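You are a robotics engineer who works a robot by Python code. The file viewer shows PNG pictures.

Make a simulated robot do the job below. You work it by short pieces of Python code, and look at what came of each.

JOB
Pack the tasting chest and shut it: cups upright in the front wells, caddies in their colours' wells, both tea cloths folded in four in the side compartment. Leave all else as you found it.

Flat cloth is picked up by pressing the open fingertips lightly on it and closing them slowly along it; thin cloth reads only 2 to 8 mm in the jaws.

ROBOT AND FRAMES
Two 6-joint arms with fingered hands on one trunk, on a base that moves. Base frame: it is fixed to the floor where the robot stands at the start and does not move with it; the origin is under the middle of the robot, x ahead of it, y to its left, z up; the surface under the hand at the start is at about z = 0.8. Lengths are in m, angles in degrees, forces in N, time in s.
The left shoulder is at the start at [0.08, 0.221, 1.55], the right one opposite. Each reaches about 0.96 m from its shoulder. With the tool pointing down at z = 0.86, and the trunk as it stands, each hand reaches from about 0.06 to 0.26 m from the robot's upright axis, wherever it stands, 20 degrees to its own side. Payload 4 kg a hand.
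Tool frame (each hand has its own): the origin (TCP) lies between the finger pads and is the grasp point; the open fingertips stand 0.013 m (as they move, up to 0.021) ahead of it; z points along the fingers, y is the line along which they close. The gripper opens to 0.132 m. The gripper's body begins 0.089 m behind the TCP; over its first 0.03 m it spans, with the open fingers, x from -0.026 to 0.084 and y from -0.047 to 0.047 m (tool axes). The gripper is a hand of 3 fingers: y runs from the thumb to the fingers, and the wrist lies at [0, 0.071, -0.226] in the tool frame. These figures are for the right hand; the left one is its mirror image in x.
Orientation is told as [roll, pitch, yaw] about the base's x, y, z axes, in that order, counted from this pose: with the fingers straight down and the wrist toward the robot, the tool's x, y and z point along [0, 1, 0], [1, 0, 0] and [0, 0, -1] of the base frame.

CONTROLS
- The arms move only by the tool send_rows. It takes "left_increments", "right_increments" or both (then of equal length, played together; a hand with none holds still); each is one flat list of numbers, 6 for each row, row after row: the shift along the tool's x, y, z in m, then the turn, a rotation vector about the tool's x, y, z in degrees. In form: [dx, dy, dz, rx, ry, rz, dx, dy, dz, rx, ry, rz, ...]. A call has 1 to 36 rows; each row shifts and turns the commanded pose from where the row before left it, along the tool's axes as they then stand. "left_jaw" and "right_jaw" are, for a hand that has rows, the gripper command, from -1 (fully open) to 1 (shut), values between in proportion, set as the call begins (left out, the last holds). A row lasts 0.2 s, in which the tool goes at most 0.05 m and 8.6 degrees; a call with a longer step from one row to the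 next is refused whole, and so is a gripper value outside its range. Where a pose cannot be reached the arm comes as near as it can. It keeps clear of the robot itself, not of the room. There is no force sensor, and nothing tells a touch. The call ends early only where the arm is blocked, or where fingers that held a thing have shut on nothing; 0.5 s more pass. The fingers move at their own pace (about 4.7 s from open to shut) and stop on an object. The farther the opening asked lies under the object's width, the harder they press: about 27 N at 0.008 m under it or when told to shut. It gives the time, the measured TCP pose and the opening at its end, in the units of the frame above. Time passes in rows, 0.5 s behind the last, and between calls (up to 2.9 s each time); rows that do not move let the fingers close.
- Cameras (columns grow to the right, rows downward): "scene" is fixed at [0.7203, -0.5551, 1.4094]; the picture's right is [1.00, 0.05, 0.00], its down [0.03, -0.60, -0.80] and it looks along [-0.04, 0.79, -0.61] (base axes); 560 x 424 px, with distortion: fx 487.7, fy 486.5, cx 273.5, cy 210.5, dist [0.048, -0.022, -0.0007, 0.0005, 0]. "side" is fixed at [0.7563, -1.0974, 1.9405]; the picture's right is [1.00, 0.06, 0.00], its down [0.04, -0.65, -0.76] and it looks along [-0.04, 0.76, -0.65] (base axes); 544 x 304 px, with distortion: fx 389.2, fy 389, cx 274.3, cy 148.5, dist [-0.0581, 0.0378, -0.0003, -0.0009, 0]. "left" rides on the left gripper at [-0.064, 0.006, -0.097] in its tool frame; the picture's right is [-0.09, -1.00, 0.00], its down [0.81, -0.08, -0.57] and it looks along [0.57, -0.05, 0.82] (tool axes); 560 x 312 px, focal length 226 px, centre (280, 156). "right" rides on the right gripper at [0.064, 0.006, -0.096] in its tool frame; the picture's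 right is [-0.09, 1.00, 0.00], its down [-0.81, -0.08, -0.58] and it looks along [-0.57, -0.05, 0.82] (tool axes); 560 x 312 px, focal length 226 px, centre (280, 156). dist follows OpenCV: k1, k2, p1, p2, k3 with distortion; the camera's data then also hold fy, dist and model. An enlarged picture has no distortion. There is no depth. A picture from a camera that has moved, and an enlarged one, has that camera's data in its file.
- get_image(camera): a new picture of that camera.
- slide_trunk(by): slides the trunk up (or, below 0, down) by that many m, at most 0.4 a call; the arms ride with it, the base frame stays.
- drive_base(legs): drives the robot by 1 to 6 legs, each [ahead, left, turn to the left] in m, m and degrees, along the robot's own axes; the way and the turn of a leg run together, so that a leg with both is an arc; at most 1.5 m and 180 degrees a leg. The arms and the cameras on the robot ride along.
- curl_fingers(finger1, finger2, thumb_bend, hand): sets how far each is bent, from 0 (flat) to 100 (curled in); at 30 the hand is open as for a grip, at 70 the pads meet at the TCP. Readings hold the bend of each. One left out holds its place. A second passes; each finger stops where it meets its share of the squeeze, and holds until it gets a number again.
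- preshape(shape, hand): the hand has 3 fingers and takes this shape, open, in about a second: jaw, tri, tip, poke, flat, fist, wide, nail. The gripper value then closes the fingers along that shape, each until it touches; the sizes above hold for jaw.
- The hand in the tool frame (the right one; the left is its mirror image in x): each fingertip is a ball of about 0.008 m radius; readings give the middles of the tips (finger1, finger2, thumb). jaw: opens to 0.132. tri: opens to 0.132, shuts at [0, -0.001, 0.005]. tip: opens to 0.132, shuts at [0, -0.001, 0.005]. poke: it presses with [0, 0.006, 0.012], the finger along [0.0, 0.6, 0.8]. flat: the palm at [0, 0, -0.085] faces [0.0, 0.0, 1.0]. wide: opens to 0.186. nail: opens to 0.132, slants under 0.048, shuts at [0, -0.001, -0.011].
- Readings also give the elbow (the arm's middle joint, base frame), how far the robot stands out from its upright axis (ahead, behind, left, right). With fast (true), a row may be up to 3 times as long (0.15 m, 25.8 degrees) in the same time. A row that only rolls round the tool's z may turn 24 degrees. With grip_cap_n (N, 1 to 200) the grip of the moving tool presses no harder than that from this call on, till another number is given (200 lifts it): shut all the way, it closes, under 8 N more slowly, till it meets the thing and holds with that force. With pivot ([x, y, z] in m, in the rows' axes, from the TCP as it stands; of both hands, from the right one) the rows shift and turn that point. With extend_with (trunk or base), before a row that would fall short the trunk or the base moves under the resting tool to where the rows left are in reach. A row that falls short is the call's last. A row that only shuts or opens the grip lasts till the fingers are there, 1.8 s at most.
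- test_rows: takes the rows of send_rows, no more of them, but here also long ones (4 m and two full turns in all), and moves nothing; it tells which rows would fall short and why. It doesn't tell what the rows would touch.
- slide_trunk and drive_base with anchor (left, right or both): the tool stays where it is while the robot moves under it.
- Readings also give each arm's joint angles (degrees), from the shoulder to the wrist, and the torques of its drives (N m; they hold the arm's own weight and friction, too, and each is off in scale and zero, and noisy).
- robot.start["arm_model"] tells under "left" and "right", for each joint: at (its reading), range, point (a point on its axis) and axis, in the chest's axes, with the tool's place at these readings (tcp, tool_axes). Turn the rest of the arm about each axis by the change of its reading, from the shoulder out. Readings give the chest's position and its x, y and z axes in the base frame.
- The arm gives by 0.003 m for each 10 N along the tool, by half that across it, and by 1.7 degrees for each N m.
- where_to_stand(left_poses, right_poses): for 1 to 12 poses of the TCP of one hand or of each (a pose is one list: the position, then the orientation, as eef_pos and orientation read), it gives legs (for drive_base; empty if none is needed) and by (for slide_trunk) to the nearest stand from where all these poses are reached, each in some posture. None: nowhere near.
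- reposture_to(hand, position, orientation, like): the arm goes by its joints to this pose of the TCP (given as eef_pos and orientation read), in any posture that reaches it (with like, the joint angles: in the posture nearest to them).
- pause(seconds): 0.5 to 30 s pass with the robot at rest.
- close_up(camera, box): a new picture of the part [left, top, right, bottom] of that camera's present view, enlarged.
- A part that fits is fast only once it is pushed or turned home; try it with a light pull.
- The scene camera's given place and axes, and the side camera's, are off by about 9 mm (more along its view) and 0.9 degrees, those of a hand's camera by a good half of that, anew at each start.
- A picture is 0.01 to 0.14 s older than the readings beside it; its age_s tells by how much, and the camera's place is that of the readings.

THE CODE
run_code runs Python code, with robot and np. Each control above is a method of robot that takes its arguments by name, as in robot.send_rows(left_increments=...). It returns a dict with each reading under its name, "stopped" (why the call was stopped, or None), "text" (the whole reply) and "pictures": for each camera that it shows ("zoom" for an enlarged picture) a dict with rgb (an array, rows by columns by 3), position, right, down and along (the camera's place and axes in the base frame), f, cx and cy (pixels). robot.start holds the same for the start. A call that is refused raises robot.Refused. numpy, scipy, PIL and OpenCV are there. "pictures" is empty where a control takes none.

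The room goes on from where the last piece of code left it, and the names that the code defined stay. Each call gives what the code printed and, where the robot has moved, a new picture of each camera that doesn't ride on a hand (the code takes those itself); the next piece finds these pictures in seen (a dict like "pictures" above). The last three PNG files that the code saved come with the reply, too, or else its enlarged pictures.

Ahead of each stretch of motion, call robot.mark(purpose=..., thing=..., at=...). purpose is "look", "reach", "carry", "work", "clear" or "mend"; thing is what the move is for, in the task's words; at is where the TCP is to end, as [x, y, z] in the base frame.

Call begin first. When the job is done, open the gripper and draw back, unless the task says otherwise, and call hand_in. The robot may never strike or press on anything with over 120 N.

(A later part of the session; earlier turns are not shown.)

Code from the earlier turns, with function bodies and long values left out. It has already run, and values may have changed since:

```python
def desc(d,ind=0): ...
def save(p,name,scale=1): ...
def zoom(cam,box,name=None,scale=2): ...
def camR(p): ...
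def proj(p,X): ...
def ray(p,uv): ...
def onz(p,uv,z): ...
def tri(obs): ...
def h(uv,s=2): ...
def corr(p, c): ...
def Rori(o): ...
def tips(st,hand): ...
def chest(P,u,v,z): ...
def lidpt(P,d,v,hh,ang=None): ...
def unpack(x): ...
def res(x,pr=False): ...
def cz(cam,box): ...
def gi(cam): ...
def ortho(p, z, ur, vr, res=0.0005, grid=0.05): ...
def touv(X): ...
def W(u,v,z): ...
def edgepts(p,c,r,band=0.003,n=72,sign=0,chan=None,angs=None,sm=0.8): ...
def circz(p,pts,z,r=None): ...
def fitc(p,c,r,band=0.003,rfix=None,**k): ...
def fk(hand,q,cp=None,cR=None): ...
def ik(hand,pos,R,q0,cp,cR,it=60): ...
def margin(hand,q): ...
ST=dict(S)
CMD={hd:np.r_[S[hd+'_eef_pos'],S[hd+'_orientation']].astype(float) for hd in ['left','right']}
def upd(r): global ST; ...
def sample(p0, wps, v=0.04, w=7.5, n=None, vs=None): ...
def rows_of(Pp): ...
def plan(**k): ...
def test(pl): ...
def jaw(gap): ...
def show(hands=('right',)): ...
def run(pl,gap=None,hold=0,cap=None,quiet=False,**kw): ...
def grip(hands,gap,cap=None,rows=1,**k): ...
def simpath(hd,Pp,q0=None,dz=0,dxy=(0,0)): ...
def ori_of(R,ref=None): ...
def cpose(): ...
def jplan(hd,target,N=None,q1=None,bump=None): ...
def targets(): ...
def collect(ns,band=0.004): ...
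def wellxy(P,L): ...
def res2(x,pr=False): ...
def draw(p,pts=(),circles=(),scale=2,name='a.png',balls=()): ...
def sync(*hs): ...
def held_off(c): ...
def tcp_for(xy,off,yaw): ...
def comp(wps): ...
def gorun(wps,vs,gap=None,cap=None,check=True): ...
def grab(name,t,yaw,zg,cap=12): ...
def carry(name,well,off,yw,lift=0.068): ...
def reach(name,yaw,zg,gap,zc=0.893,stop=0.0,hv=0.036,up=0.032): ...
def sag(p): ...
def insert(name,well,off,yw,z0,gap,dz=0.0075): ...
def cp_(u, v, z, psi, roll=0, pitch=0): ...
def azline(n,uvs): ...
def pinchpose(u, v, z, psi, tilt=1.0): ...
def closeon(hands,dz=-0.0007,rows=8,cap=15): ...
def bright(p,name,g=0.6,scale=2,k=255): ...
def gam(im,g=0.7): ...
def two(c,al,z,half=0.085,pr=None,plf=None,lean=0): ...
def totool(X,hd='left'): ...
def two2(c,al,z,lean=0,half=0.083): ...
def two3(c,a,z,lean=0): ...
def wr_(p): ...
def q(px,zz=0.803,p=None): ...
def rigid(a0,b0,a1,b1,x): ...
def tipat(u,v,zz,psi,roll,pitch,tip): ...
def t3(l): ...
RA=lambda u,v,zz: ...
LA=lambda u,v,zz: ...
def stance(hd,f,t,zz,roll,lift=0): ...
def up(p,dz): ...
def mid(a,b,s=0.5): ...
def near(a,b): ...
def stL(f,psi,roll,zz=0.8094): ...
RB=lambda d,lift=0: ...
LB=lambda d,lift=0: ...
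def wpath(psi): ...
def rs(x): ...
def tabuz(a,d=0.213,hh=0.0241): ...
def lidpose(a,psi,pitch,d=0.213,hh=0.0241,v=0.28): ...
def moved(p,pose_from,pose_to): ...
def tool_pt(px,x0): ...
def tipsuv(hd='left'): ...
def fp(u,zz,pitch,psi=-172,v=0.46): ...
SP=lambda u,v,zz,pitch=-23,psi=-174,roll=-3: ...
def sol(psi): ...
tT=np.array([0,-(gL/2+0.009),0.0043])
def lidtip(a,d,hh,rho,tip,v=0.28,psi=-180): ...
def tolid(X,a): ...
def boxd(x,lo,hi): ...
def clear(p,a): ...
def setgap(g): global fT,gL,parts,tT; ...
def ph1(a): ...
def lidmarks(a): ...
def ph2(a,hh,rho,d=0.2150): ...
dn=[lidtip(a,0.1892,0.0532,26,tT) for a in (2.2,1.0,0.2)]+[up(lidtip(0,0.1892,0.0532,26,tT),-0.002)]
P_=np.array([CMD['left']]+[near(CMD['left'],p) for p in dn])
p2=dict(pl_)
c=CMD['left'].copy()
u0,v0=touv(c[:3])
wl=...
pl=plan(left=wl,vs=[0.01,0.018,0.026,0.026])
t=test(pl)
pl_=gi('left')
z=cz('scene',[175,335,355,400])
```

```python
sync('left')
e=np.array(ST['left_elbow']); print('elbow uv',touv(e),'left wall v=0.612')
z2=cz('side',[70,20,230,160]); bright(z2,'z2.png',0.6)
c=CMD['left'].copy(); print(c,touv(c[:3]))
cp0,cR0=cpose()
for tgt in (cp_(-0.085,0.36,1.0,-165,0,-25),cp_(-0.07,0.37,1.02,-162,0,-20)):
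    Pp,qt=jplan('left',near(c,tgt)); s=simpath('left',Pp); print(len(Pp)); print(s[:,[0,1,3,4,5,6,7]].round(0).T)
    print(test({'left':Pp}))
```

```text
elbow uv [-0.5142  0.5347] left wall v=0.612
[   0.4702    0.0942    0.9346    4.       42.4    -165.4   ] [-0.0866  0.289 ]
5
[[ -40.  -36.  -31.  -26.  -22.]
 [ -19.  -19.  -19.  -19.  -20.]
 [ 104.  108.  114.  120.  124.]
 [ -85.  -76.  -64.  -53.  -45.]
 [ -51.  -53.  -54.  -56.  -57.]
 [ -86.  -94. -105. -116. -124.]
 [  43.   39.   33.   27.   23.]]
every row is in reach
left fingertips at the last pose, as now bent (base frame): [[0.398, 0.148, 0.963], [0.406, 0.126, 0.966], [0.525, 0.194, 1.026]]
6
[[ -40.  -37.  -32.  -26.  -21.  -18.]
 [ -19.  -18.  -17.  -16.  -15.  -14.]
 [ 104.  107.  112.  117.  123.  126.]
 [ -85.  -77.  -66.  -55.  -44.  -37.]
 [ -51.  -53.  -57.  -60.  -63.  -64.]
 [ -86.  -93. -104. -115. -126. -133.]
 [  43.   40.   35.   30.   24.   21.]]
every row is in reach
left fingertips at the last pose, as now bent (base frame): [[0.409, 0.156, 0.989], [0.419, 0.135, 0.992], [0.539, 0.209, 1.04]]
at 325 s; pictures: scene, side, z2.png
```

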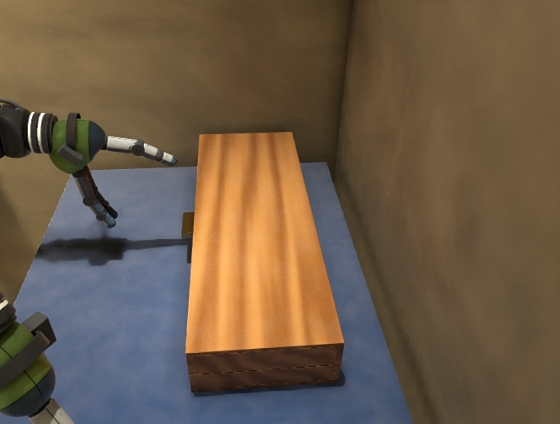

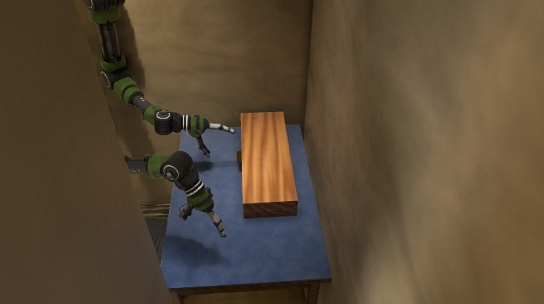

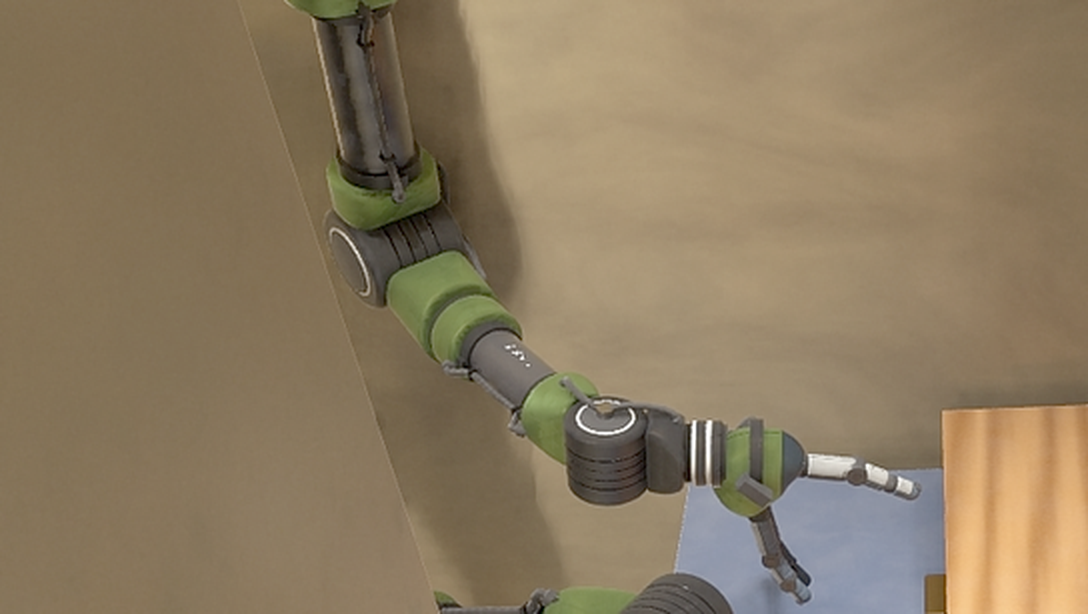

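```python
tgt=near(c,cp_(-0.075,0.365,1.015,-162,0,-21))
Pp,qt=jplan('left',tgt,N=8); t=test({'left':Pp}); assert t.startswith('every'),t
robot.mark(purpose='clear',thing='chest',at=[float(x) for x in tgt[:3]])
r=run({'left':Pp}); print(ST['left_elbow'],ST['stands out'],ST['left_finger_gap'],ST['right_finger_gap'])
z=cz('scene',[175,335,355,400]); bright(z,'z.png',0.6)
pl_=gi('left'); bright(pl_,'l0.png',0.6)
```

```text
left t 327.6 [0.4711, 0.1715, 1.0148] [7.0, 20.0, -153.1] err mm [-0.2  0.5 -0.2] [-0.2 -0.2 -0.2] gap 0.1314 q [-19.7, -16.3, 0.0, 126.6, -39.2, -63.2, -129.4] chest z 1.4894 stopped None
[0.015, 0.244, 1.119] [0.57, 0.29, 0.31, 0.4] 0.1314 0.1314
at 328 s; pictures: scene, side, z.png, l0.png
```

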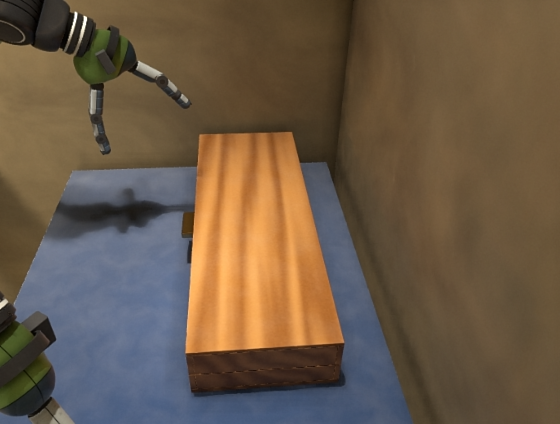

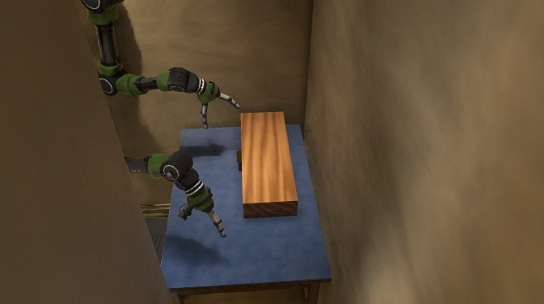

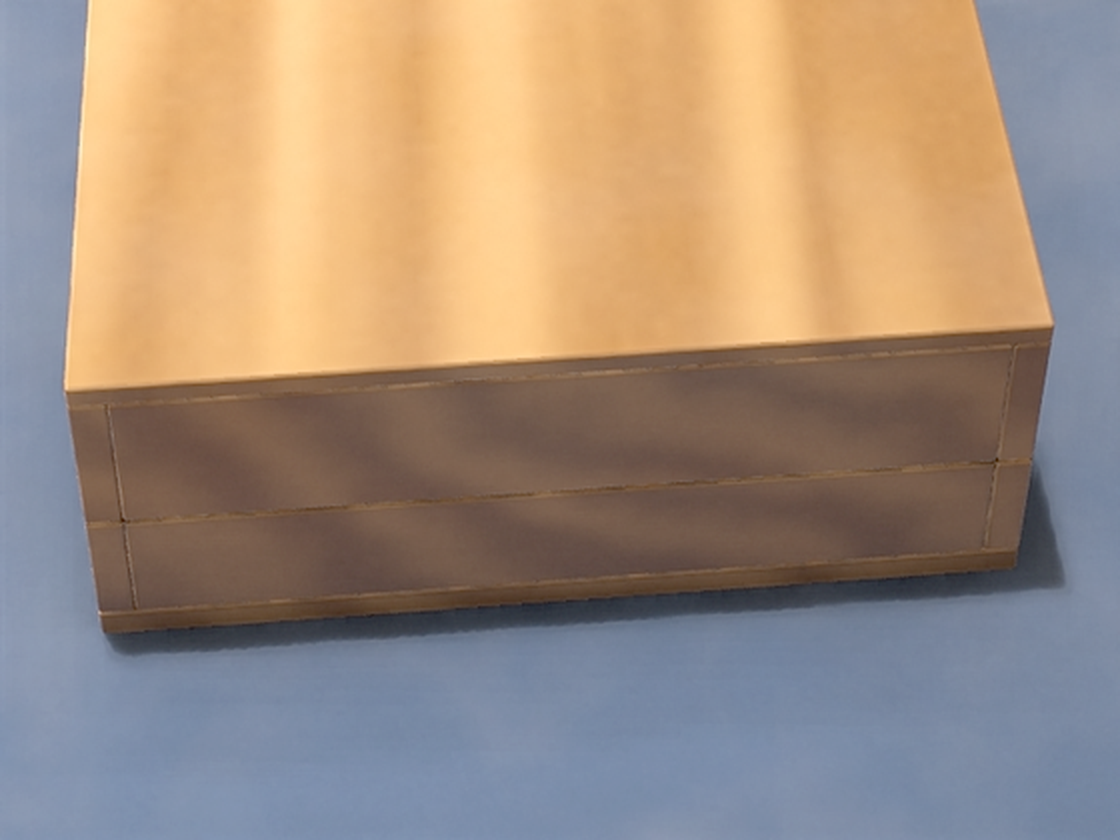

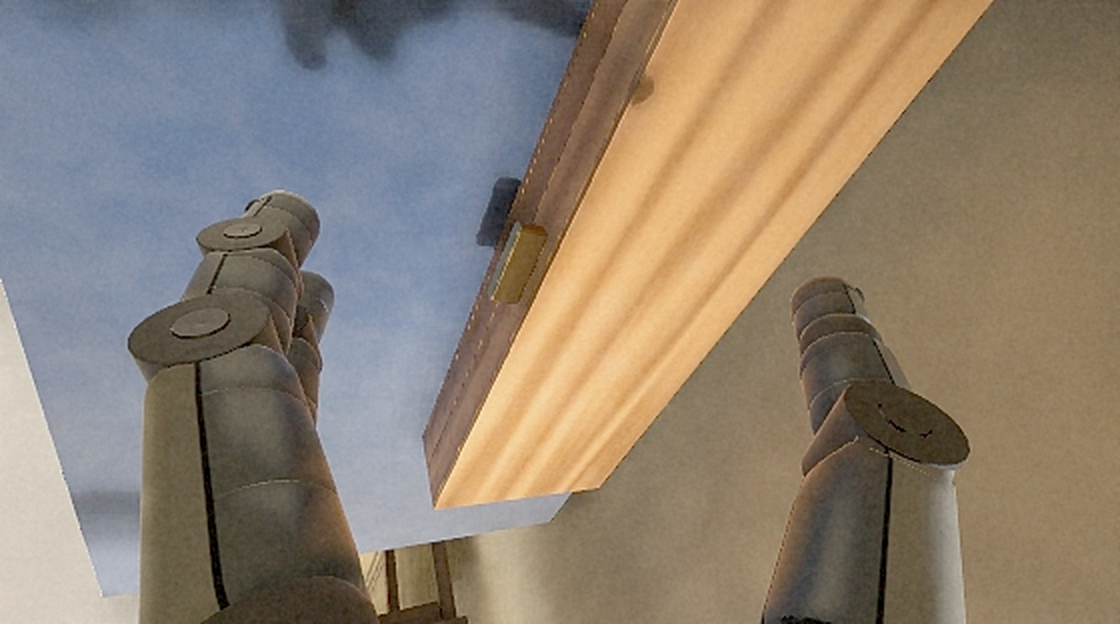

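Request:
hand_in()

```text
Handed in.
```

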